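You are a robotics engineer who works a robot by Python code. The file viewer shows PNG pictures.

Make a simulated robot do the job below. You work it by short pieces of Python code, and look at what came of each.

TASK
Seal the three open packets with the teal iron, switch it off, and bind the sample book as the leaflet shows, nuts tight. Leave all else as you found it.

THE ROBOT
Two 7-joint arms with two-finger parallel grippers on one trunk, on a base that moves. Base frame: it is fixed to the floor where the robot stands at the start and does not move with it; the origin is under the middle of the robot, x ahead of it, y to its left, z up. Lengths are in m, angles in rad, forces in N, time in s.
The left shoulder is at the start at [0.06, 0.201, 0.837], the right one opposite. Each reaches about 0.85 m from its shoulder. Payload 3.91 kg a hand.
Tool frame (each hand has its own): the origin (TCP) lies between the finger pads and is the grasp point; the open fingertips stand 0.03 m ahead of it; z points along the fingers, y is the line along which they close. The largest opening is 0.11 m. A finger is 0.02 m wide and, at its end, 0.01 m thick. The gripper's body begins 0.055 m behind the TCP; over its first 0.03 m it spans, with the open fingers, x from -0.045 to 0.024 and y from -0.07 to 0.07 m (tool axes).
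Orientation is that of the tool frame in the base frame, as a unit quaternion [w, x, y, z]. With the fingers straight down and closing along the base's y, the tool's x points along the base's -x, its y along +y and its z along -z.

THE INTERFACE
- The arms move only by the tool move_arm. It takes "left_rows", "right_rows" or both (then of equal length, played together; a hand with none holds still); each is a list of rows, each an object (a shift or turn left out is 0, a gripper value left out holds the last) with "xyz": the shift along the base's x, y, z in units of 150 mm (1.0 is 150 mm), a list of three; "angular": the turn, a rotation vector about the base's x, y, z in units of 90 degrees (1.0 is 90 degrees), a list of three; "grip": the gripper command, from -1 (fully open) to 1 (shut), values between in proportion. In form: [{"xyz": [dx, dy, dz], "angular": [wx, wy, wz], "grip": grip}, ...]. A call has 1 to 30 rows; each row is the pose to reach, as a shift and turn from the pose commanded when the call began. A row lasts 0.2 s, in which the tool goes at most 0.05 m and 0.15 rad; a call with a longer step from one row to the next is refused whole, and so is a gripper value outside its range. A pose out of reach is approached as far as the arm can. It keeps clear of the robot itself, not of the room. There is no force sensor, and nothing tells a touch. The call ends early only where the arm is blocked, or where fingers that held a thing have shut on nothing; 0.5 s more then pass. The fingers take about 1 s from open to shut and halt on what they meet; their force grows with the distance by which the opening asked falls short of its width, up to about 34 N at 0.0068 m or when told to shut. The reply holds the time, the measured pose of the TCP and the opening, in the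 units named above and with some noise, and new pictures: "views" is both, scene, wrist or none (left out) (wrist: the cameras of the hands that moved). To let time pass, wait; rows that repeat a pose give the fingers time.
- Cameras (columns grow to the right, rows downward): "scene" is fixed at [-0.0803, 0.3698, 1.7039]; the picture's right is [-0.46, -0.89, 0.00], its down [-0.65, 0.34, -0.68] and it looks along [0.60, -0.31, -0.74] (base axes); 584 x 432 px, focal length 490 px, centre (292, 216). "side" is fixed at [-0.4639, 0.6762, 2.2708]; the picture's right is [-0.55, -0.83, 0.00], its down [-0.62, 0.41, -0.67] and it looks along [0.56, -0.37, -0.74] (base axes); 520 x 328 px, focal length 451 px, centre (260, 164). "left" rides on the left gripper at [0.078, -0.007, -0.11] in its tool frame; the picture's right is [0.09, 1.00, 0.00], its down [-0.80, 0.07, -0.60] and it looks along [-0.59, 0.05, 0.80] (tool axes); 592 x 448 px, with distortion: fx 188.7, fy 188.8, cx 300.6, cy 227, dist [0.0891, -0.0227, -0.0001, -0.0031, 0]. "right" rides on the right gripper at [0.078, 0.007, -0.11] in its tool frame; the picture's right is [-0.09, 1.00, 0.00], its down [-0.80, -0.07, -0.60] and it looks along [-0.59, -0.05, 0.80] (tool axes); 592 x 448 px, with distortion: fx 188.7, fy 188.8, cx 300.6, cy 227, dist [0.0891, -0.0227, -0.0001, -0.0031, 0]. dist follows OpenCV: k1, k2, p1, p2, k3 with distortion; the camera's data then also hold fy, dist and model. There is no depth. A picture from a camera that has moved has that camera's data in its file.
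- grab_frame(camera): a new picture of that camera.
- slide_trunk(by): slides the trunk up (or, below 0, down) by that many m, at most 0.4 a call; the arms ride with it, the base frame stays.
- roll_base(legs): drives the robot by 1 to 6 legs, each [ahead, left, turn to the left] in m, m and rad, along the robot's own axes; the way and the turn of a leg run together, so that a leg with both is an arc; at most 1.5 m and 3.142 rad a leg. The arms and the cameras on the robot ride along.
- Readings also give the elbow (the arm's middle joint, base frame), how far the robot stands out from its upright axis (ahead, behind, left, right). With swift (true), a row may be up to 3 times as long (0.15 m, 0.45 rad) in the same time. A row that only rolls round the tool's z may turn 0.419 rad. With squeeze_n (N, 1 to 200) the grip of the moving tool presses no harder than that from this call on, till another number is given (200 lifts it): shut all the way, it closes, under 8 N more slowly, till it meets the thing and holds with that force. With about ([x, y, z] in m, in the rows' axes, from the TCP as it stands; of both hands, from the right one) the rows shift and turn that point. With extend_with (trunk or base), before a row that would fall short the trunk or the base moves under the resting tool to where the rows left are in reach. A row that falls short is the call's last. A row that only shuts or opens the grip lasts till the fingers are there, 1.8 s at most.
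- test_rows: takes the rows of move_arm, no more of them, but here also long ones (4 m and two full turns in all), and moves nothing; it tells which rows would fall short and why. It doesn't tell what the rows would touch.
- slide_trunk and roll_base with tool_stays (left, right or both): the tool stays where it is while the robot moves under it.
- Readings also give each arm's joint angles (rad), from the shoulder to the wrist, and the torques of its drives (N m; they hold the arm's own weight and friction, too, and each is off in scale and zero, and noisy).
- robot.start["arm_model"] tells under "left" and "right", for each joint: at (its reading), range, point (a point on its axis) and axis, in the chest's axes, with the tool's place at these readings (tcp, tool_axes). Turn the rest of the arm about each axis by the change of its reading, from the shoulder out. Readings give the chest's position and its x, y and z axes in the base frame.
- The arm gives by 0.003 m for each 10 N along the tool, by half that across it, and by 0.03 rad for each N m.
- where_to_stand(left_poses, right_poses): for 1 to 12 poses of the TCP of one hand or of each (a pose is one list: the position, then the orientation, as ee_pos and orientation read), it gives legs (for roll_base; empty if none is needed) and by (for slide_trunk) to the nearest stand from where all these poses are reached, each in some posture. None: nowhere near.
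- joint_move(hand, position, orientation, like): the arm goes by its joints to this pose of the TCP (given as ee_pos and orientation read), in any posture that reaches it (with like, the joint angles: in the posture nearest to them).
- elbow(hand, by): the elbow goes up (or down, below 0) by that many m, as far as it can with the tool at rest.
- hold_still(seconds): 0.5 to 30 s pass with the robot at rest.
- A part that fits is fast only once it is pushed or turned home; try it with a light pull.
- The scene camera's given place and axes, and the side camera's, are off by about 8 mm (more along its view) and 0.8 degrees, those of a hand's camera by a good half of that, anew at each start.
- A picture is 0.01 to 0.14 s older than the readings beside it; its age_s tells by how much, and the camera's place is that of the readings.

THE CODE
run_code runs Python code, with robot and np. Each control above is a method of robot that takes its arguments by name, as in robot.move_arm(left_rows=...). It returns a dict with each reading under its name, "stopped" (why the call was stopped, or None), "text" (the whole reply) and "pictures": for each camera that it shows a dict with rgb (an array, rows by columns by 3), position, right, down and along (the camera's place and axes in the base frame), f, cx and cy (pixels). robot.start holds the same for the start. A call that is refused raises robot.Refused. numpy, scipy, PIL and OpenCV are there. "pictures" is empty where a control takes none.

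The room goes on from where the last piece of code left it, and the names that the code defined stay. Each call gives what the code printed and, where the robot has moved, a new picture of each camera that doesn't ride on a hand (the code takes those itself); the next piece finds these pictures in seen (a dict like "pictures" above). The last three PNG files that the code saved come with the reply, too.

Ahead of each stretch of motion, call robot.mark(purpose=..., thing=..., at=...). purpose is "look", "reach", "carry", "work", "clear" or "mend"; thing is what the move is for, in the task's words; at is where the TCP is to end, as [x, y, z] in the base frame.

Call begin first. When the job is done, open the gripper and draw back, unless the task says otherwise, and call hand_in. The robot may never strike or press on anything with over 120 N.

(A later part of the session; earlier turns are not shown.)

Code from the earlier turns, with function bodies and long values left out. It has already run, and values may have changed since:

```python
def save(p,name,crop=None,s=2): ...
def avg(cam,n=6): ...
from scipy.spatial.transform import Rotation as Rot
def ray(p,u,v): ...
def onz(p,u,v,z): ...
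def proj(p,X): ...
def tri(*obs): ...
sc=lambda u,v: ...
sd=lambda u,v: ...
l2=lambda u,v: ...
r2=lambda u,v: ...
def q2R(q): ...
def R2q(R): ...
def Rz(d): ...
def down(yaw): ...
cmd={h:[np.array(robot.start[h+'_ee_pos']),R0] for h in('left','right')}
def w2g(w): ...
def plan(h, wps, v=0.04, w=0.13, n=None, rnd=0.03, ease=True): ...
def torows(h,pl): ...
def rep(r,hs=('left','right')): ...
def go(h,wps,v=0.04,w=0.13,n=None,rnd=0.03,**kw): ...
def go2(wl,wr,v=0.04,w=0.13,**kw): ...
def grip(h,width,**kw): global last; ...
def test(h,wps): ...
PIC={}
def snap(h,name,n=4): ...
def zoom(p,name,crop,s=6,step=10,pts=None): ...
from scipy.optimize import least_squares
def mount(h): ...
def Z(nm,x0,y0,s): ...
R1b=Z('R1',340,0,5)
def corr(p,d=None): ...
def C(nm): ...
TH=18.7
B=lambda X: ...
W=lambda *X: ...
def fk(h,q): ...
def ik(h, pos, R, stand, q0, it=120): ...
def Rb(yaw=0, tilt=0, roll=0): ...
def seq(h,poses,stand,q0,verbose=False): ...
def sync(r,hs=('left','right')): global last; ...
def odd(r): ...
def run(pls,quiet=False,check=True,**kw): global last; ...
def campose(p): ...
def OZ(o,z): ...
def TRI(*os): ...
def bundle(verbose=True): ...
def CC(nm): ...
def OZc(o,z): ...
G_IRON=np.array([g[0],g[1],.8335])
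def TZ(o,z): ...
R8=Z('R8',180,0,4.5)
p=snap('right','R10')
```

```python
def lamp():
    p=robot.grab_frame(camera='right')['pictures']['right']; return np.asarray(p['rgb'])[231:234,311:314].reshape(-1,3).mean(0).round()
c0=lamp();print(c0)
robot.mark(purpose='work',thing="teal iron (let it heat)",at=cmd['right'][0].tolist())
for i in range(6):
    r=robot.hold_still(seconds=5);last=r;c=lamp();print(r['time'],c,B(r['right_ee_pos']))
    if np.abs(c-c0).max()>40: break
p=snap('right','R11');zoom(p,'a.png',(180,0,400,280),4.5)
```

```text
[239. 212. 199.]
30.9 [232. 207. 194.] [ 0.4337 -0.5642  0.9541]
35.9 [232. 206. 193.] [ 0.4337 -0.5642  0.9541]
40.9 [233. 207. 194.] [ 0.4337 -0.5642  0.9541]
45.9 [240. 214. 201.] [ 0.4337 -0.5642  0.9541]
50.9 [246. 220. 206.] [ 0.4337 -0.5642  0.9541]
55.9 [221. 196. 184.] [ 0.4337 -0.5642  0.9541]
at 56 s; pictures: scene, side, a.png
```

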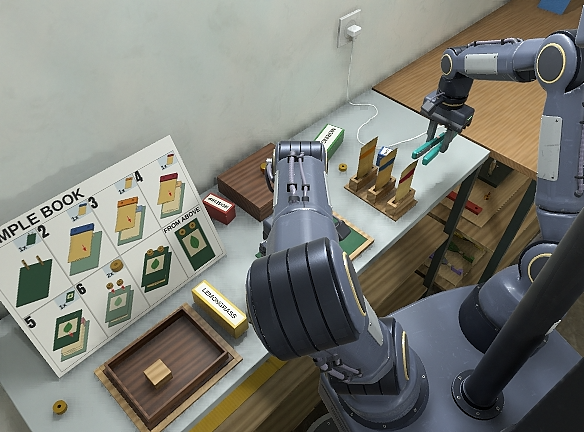

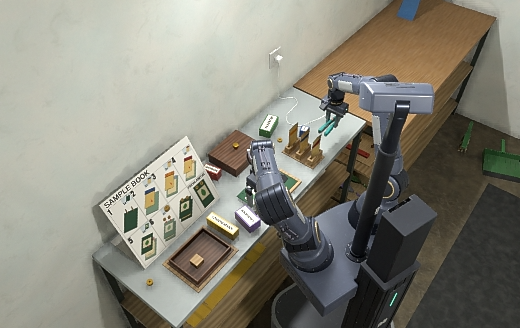

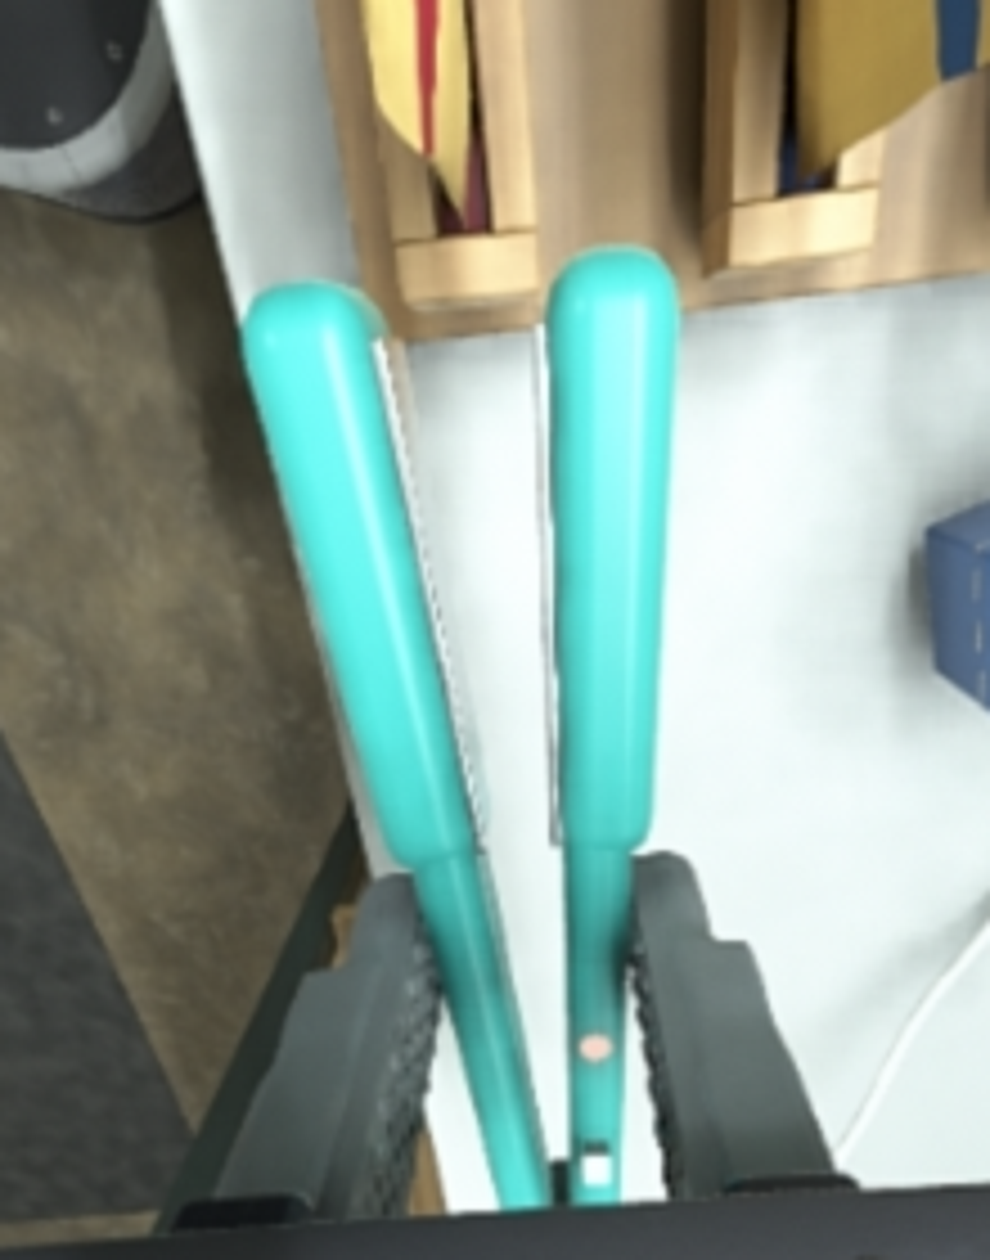

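```python
for i in range(2):
    r=robot.hold_still(seconds=10);last=r;c=lamp();print(r['time'],c)
    if np.abs(c/c.sum()-c0/c0.sum()).max()>.03: break
R11=Z('R11',180,0,4.5);R10f=Z('R10',0,0,2.5);S10=Z('S10',340,110,8)
print('top',OZc(R11(379,100),.943),OZ(R11(379,100),.943),TRI(R11(379,100),S10(628,393),R1b(535,381)))
print('stripe',OZc(R11(430,153),.907),'low',OZc(R11(466,220),.83))
print('blue stripe',OZc(R11(978,68),.913),TRI(R11(978,68),S10(441,372),R1b(735,545)))
print('orange stripe',OZc(R10f(1283,5),.902))
print('iron plate tip far',TRI(R11(535,324),S10(615,354)),'lamp',TRI(R11(595,1048),S10(788,211)))
zoom(PIC['R11'],'a.png',(245,0,305,70),14)
```

```text
65.9 [246. 255. 255.]
top [ 0.4278 -0.4741  0.943 ] [ 0.4292 -0.4762  0.943 ] (array([ 0.4294, -0.4758,  0.9433]), array([0.5, 0.3, 0.5]))
stripe [ 0.4289 -0.4728  0.907 ] low [ 0.4282 -0.4715  0.83  ]
blue stripe [ 0.4892 -0.4728  0.913 ] (array([ 0.4911, -0.4747,  0.9143]), array([1.1, 0.5, 1.2]))
orange stripe [ 0.5511 -0.472   0.902 ]
iron plate tip far (array([ 0.4424, -0.4908,  0.941 ]), array([1.4, 1.4])) lamp (array([ 0.4422, -0.5795,  0.9472]), array([0.4, 0.4]))
at 66 s; pictures: scene, side, a.png
```

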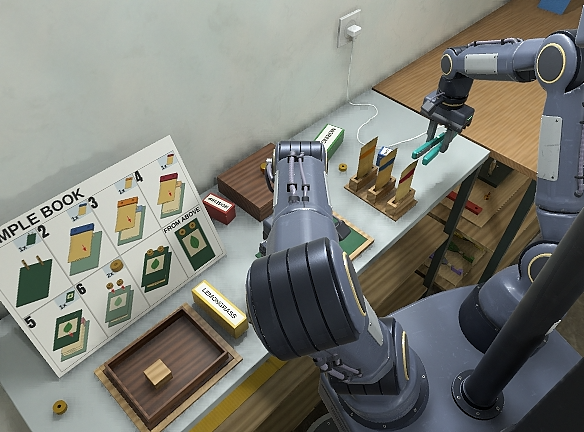

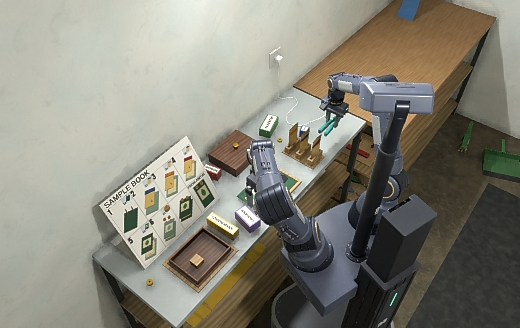

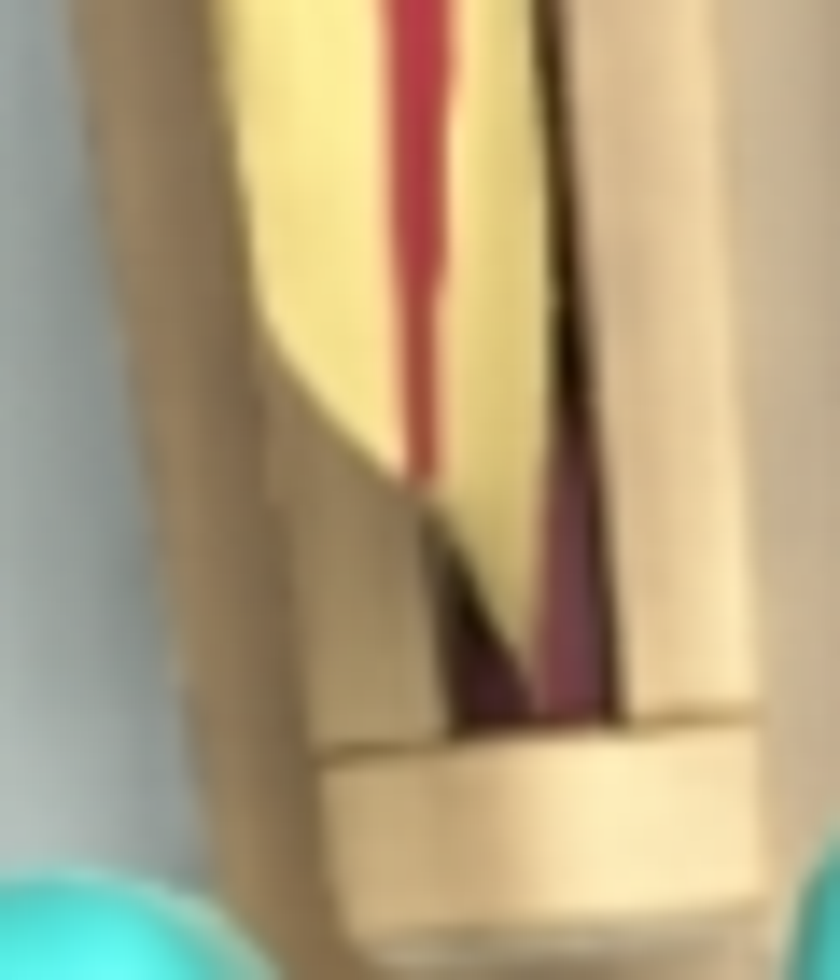

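```python
robot.mark(purpose='carry',thing="teal iron, onto the red packet's mouth",at=W(.4285,-.515,.953).tolist())
r=go('right',[(W(.4285,-.552,.953),Rb(-90)),(W(.4285,-.515,.953),Rb(-90))],v=.012)
p=snap('right','R12')
zoom(p,'a.png',(180,0,400,280),4.5);zoom(snap('scene','S12'),'b.png',(340,110,470,230),8)
```

```text
right t 67.3 pos [0.5713, -0.3504, 0.9521] err mm [ 0.3  0.  -0.9] rot err [-0.008 -0.004  0.005] w 0.0314 
   q [-0.438, 0.513, -0.621, 1.669, -0.077, 1.0, 1.168] tq [-4.49, -8.03, 0.28, -6.96, -0.09, -0.05, 0.04]
at 67 s; pictures: scene, side, a.png, b.png
```

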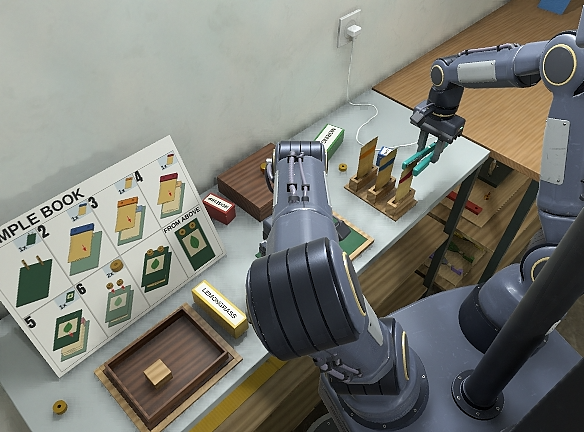

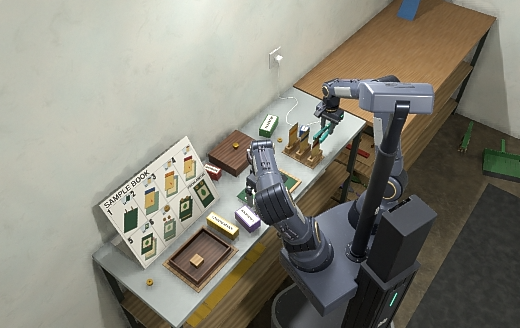

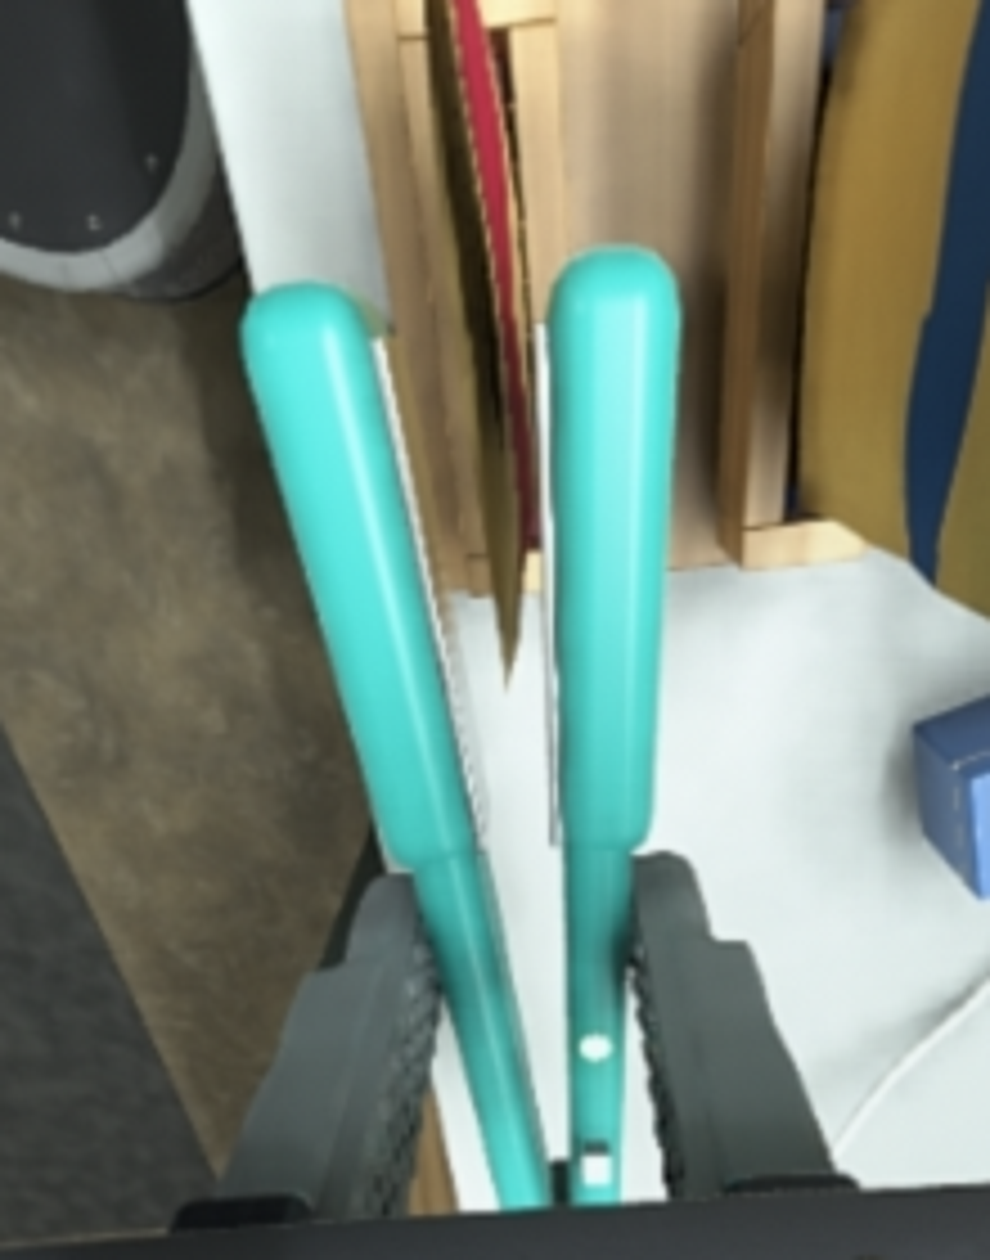

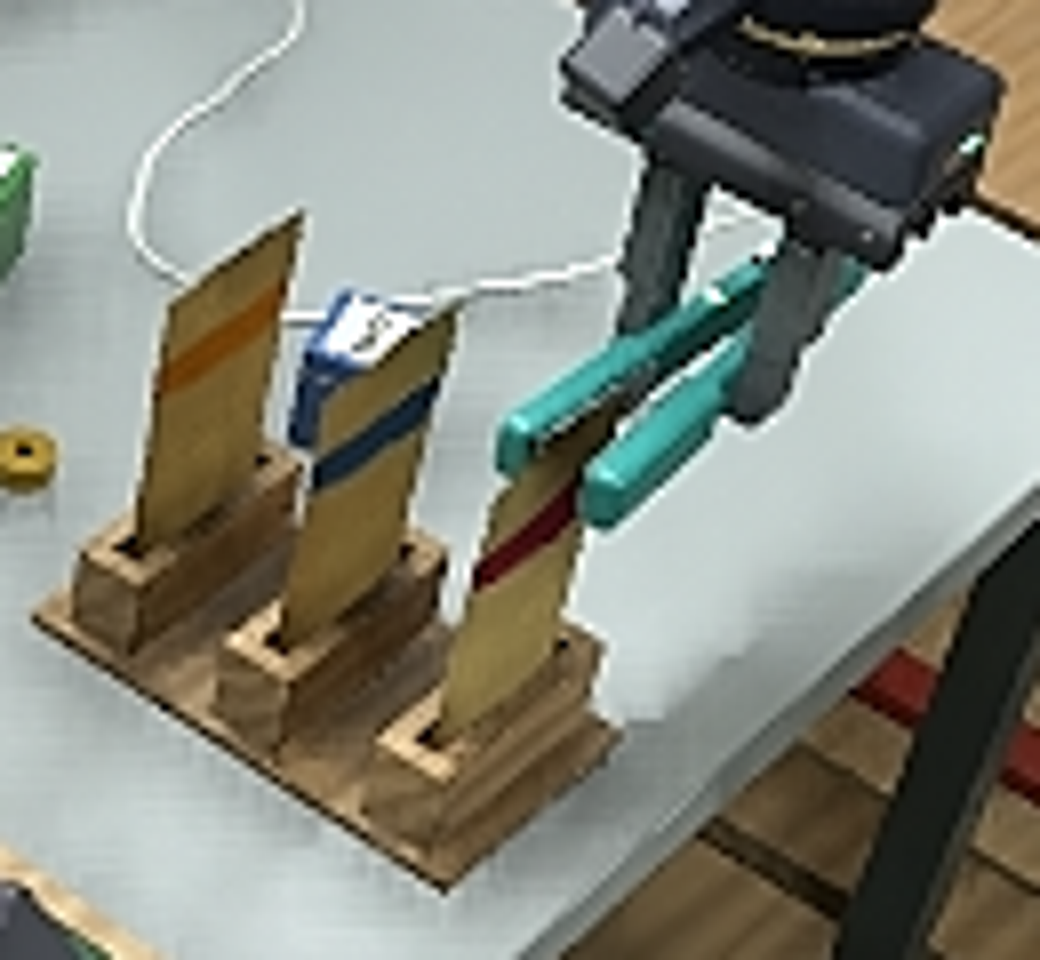

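```python
robot.mark(purpose='work',thing="red packet (seal right half)",at=cmd['right'][0].tolist())
t0=last['time'];grip('right',0.0)
pc=robot.grab_frame(camera='right')['pictures']['right']
r=robot.hold_still(seconds=max(.5,2.3-(last['time']-t0)));print(r['time'],r['right_gripper_width'])
grip('right',.030)
p=snap('right','R13')
zoom(pc,'c.png',(180,0,400,280),4);zoom(p,'a.png',(180,0,400,280),4.5);zoom(snap('scene','S13'),'b.png',(370,130,450,210),12)
```

```text
right t 68.7 width 0.0232 None
69.6 0.0232
right t 70.4 width 0.0302 None
at 71 s; pictures: scene, side, c.png, a.png, b.png
```

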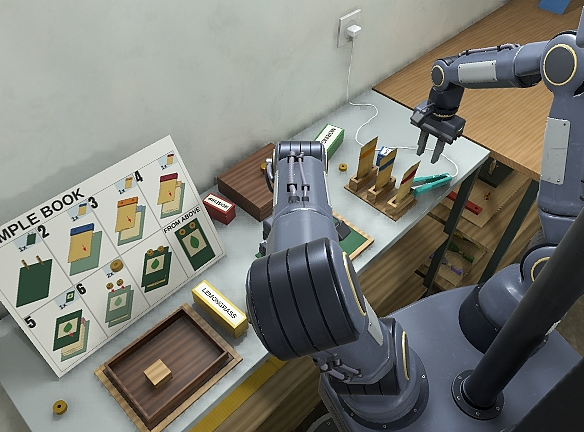

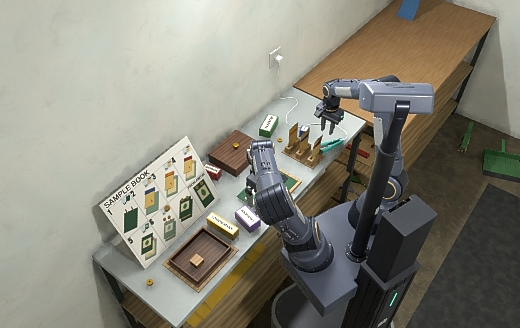

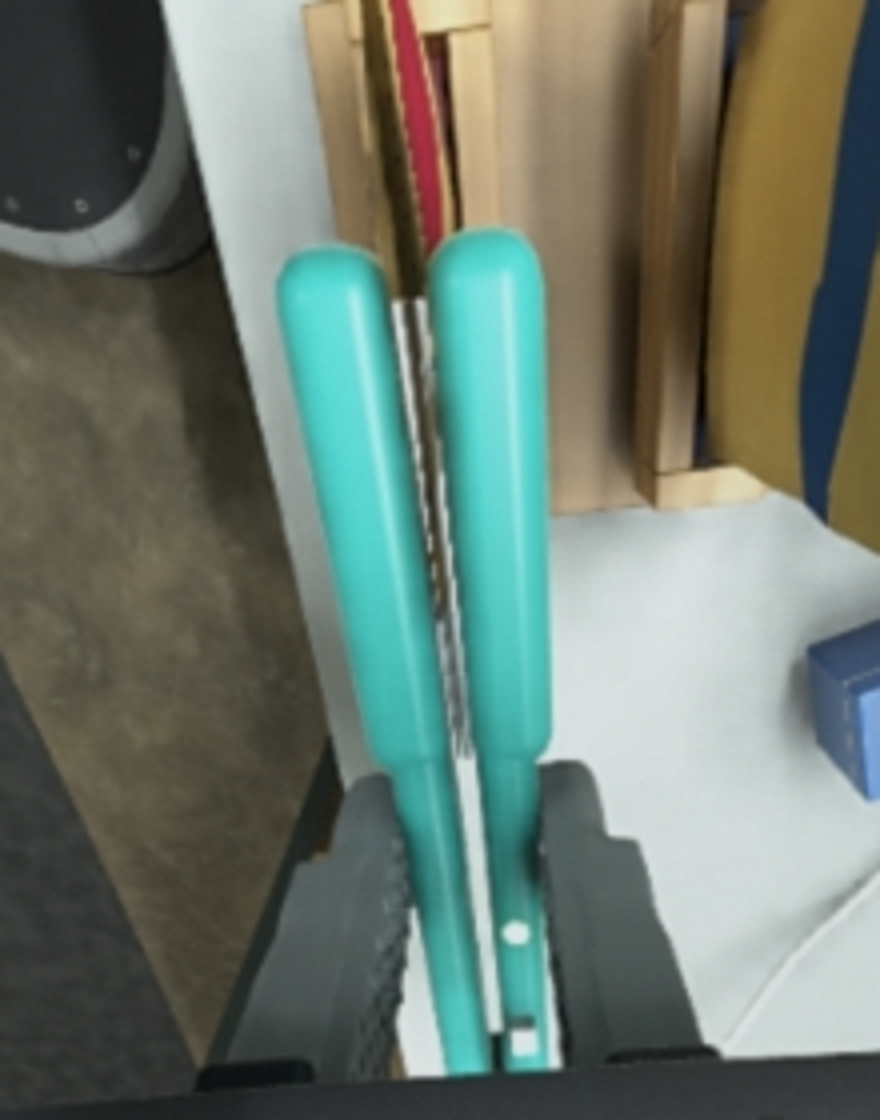

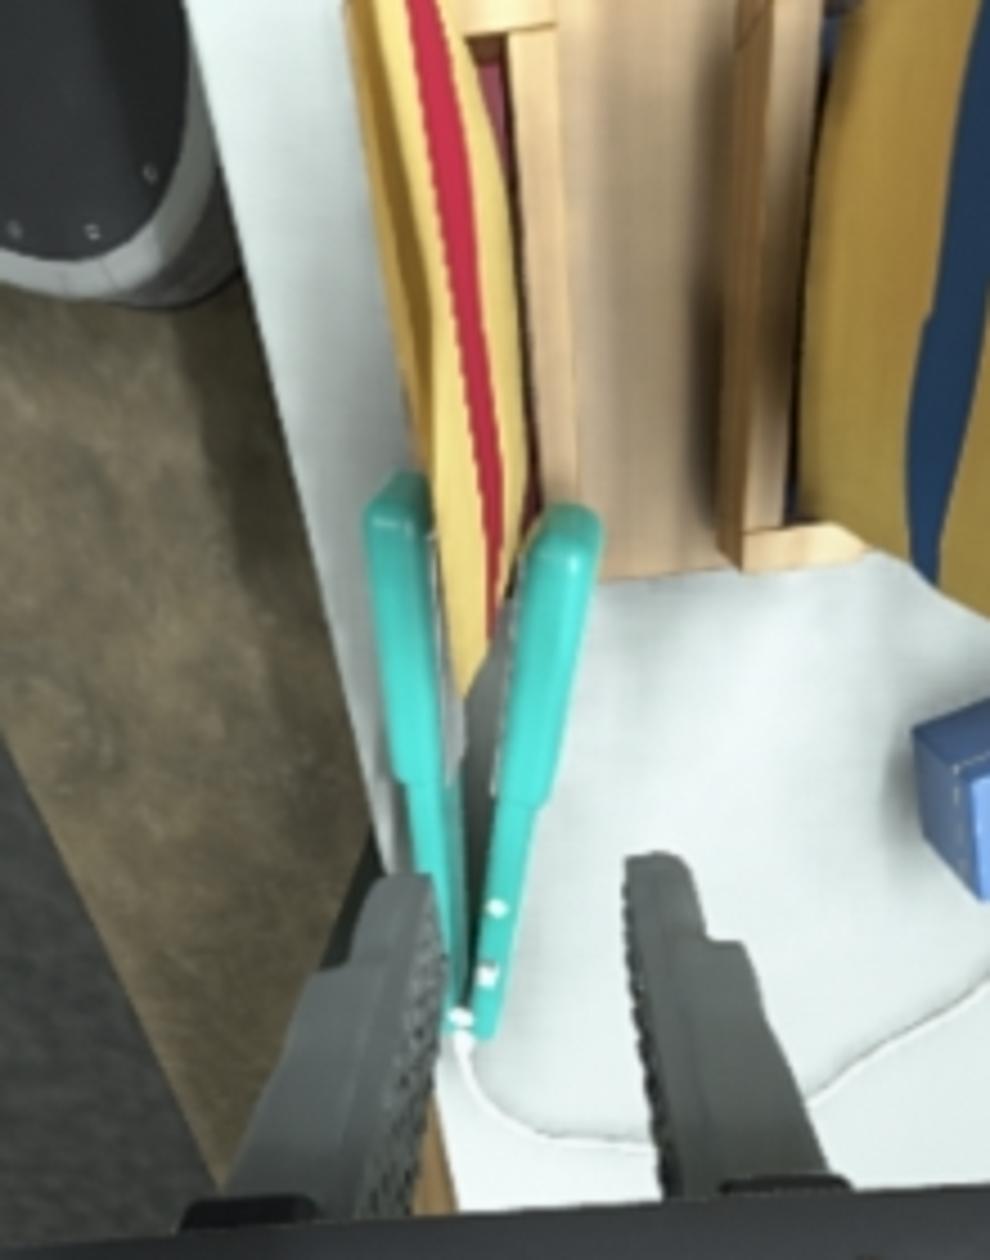

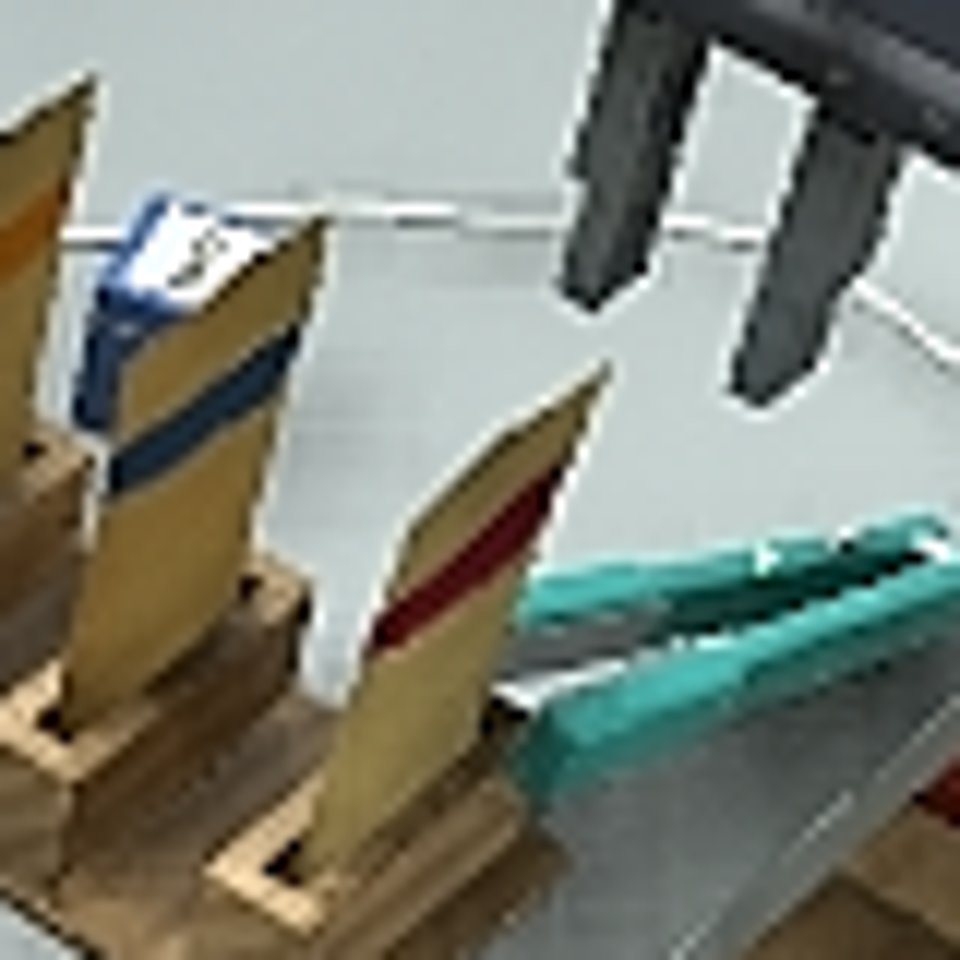

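```python
p=snap('right','R14');zoom(p,'a.png',(230,90,340,250),8);zoom(snap('scene','S14'),'b.png',(380,150,470,225),13);zoom(snap('side','D14'),'c.png',(295,120,365,180),14)
print(np.abs(PIC['S14']['rgb']-PIC['S13']['rgb'])[165:200,410:460].max())
```

```text
2.0
at 71 s; pictures: a.png, b.png, c.png
```

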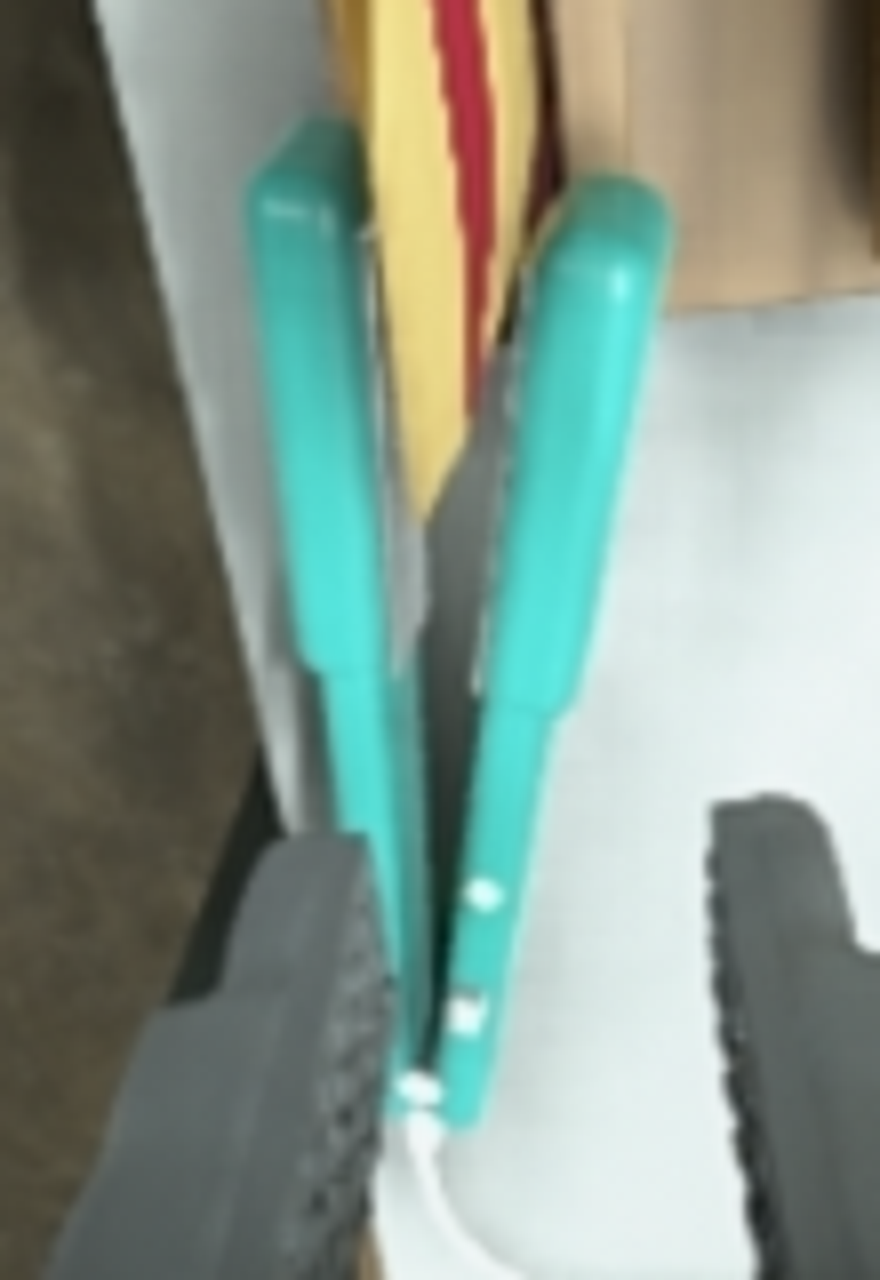

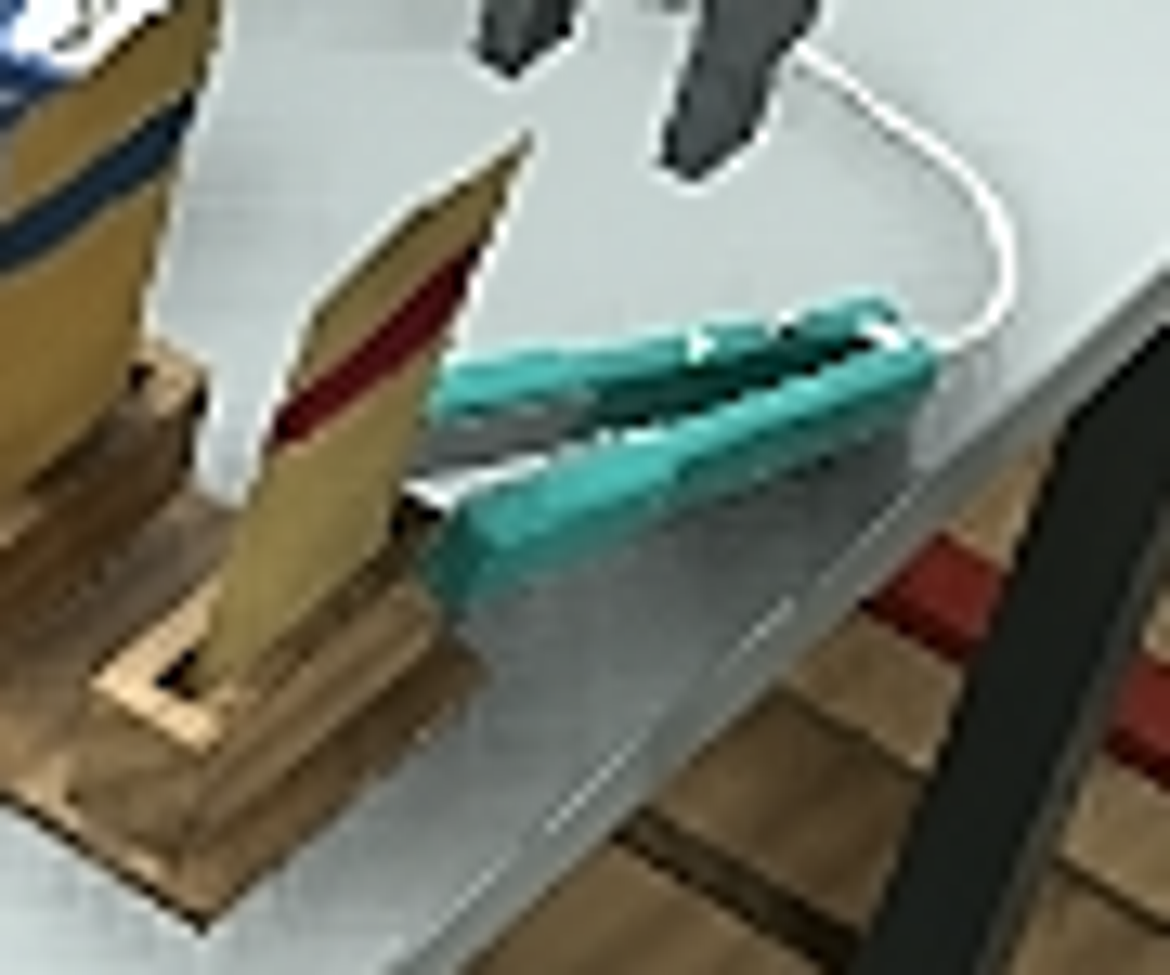

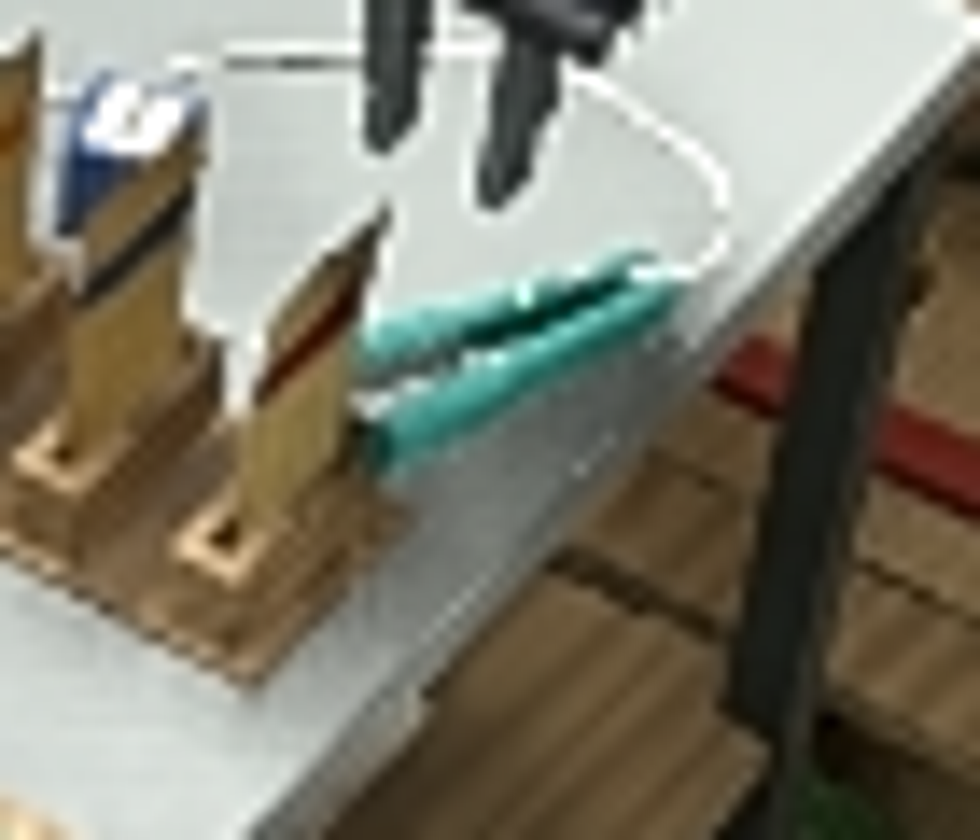

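```python
IM={'h':(0,0,.012),'lamp':(.053,-.0094,.0115),'sw':(.0258,-.0078,.0145),'ne':(.09,.0054,.010),'fe':(.09,-.0054,.010),'nt':(.146,.0086,.010),'ft':(.146,-.0086,.010),'tn':(.1505,.0166,0),'tf':(.1505,-.0166,0),'cord':(-.010,0,0)}
R14=Z('R14',230,90,8);S14=Z('S14',380,150,13)
ob=[('h',R14(418,1088)),('lamp',R14(484,893)),('sw',R14(464,1017)),('ne',R14(397,678)),('fe',R14(477,690)),('nt',R14(368,232)),('ft',R14(528,262)),('tn',R14(318,165)),('tf',R14(600,222)),('lamp',S14(702,348)),('h',S14(885,335)),('sw',S14(790,318)),('tn',S14(450,560))]
def fitpose(ob,model,x0,cam=C):
    f=lambda x:np.concatenate([proj(cam(o[0]),x[:3]+Rot.from_rotvec(x[3:]).apply(model[n]))[0]-o[1:] for n,o in ob])
    s=least_squares(f,x0,x_scale=[.01]*3+[.1]*3);print(np.round(s.fun,1));print('sd',np.sqrt(np.diag(np.linalg.inv(s.jac.T@s.jac)))*.4);return s.x[:3],Rot.from_rotvec(s.x[3:])
ti,Ri=fitpose(ob,IM,np.r_[W(.4,-.61,.812),Rz(TH+80).as_rotvec()])
print(B(ti),(Rz(-TH)*Ri).as_euler('ZYX',degrees=True))
for n in IM: print(n,B(ti+Ri.apply(IM[n])))
print(TRI(R14(425,522),S14(532,130)))
pts=[ti+Ri.apply(v) for v in IM.values()]
zoom(C('R14'),'a.png',(230,90,340,250),6,pts=pts);zoom(C('S14'),'b.png',(380,150,470,225),10,pts=pts)
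```

```text
[ 0.4  0.3  0.2  0.1  0.2  0.   0.1  0.2 -0.5  0.3  0.2  1.9 -0.7  1.7
 -0.1 -1.7  1.1 -2.2  0.   0.4  0.7  0.1  0.6  0.4 -0.1  1.3]
sd [0.0005 0.0004 0.0005 0.0162 0.0203 0.0034]
[ 0.3971 -0.6092  0.8119] [ 79.3156 -14.7371  -6.9275]
h [ 0.3951 -0.6119  0.8234]
lamp [ 0.4138 -0.5634  0.8375]
sw [ 0.4069 -0.5896  0.8333]
ne [ 0.4063 -0.5248  0.8437]
fe [ 0.4168 -0.5271  0.845 ]
nt [ 0.4133 -0.4709  0.8576]
ft [ 0.43   -0.4745  0.8596]
tn [ 0.408  -0.4626  0.8482]
tf [ 0.4402 -0.4697  0.8521]
cord [ 0.3953 -0.6187  0.8093]
(array([ 0.4238, -0.4762,  0.9434]), array([0.8, 0.8]))
at 71 s; pictures: a.png, b.png
```

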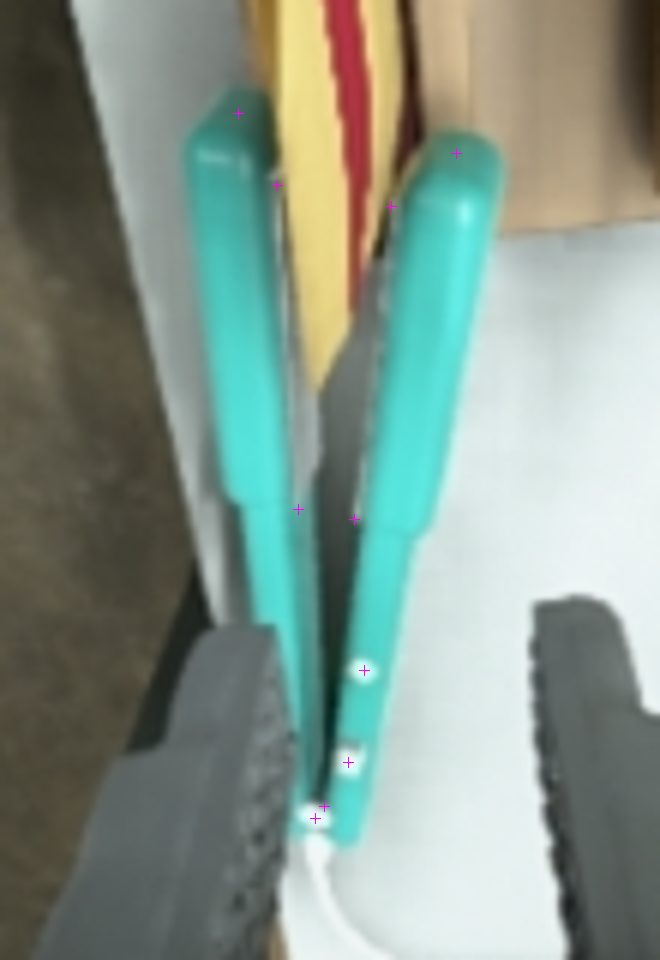

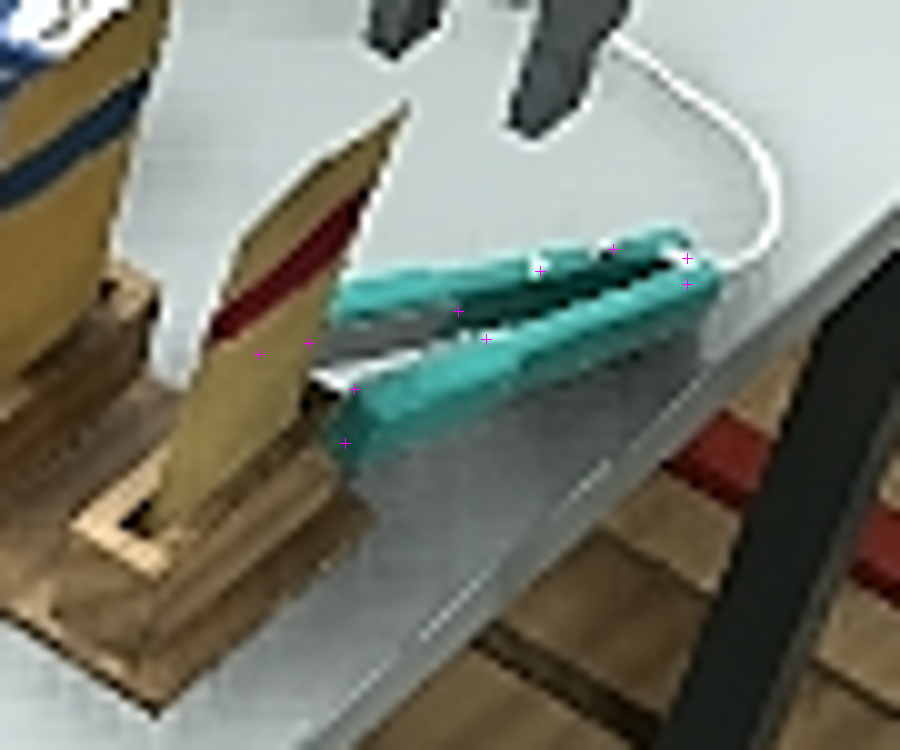

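```python
Rg=Rz(TH)*Rot.from_euler('ZYX',[79.3,-14.7,-5],degrees=True)*Rot.from_euler('x',180,degrees=True)
pg=ti+Ri.apply([.073,0,.0115])+W(-.0005,.0005,0);pre=pg+Rg.apply([0,0,-.04])
print(B(pg),B(pre))
robot.mark(purpose='mend',thing="teal iron",at=pg.tolist())
r=go('right',[(pre,Rg,.052),(pg,Rg)],v=.025,rnd=.012)
p=snap('right','R15');zoom(p,'a.png',(180,0,400,280),4.5);zoom(snap('scene','S15'),'b.png',(370,120,480,225),9)
```

```text
[ 0.4078 -0.5419  0.8415] [ 0.4025 -0.5512  0.88  ]
right t 72.3 pos [0.5603, -0.3815, 0.8431] err mm [0.3 1.1 1.6] rot err [-0.008 -0.001  0.001] w 0.0521 
   q [-0.026, 0.635, -0.461, 1.754, 0.297, 0.744, 0.874] tq [-5.03, -9.89, 0.32, -5.09, 0.1, 0.17, 0.07]
at 72 s; pictures: scene, side, a.png, b.png
```

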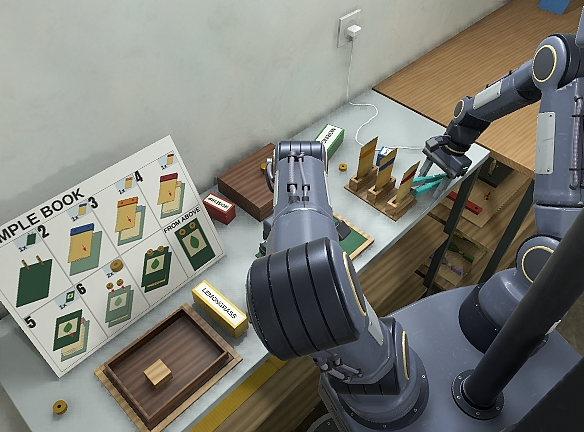

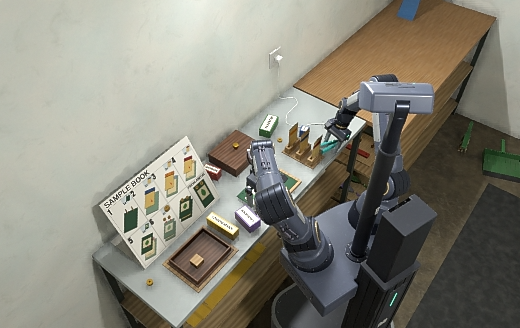

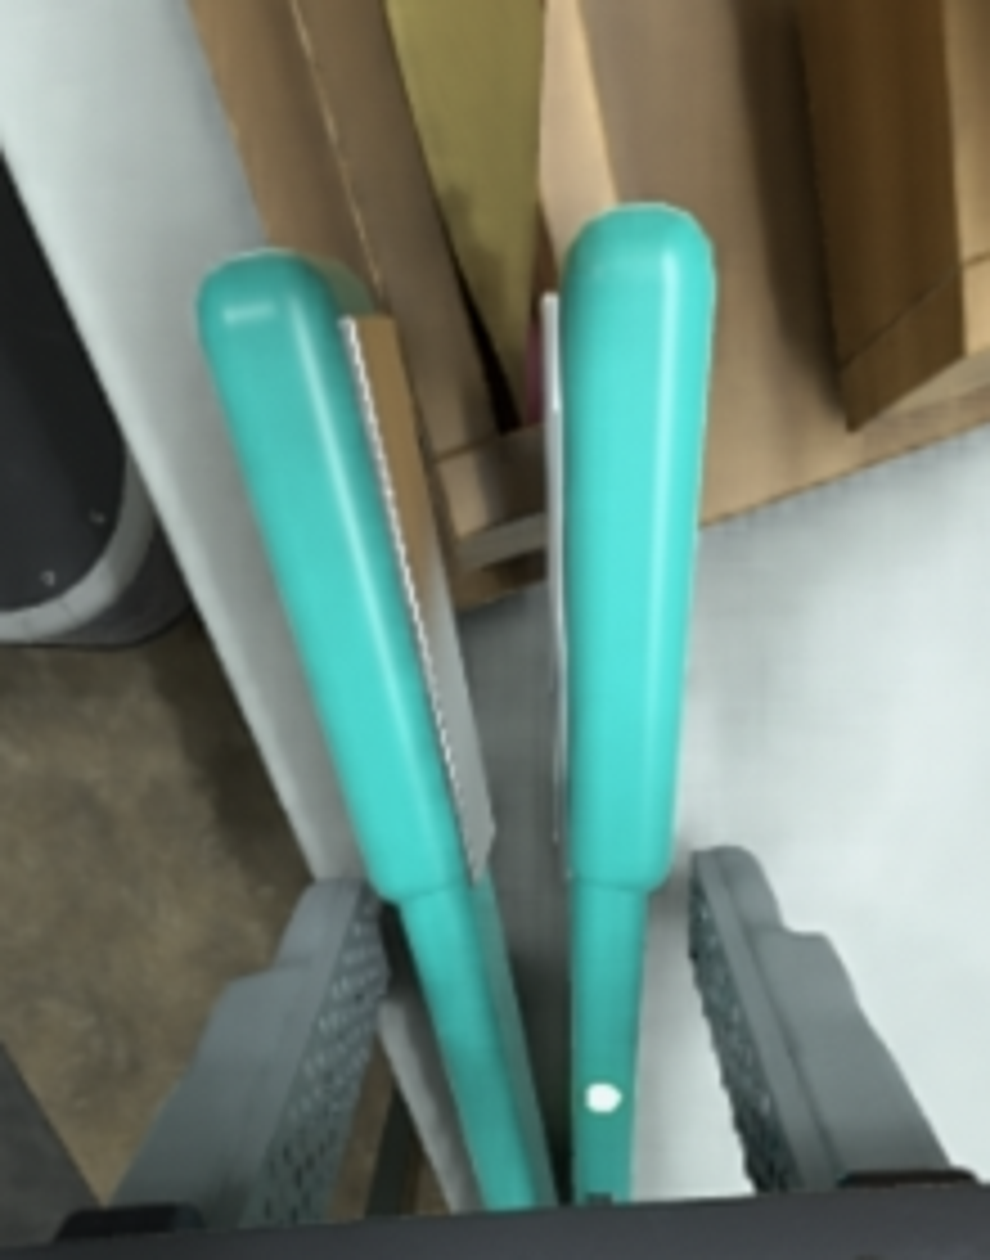

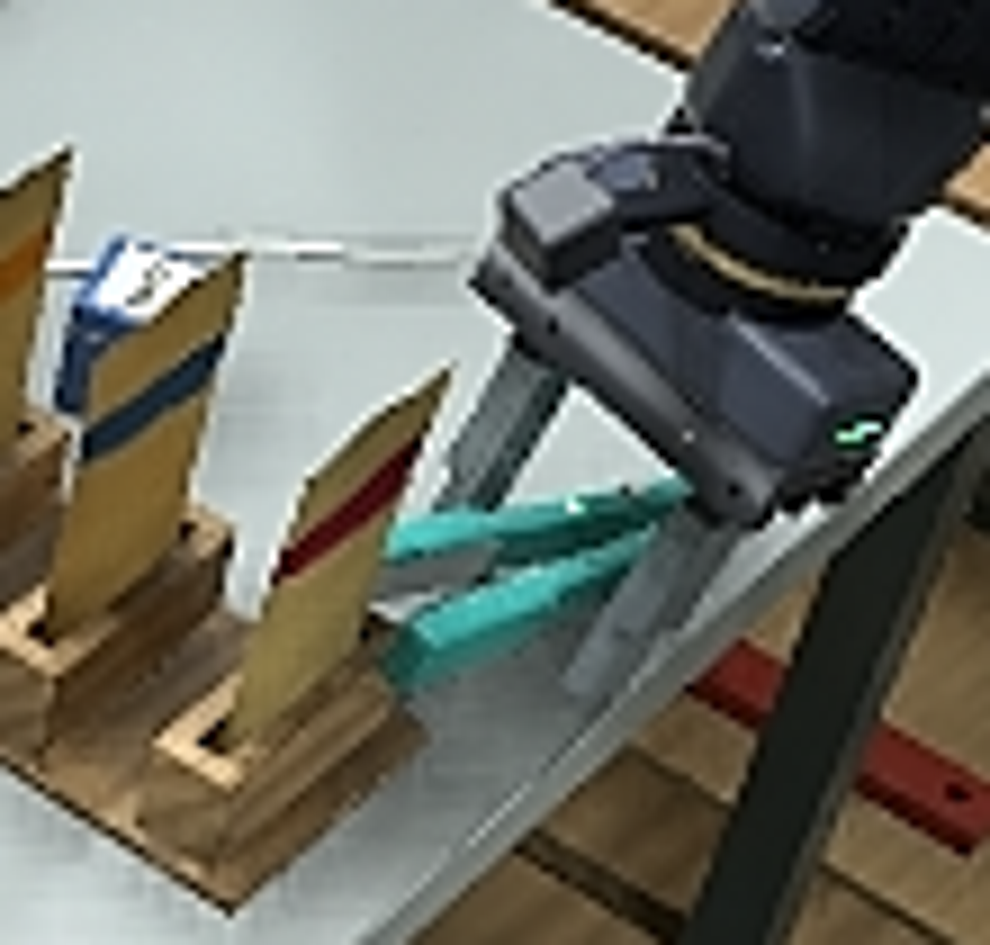

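```python
grip('right',.031)
pa=snap('right','R16')
robot.mark(purpose='mend',thing="teal iron",at=W(.428,-.590,.836).tolist())
r=go('right',[(pg+W(-.004,-.028,.007),Rg),(W(.428,-.590,.836),Rb(-90))],v=.012,w=.08,rnd=.008)
p=snap('right','R17');zoom(pa,'c.png',(180,0,400,280),3);zoom(p,'a.png',(180,0,400,280),4.5);zoom(snap('scene','S17'),'b.png',(370,120,480,225),9)
```

```text
right t 73.6 width 0.0305 None
right t 75.5 pos [0.5949, -0.4242, 0.8367] err mm [ 0.3 -2.6  0.7] rot err [-0.003  0.002  0.002] w 0.0298 
   q [-0.134, 0.763, -0.583, 1.588, 0.075, 0.777, 0.904] tq [-5.09, -10.52, -0.65, -5.84, 0.02, -0.01, -0.01]
at 76 s; pictures: scene, side, c.png, a.png, b.png
```

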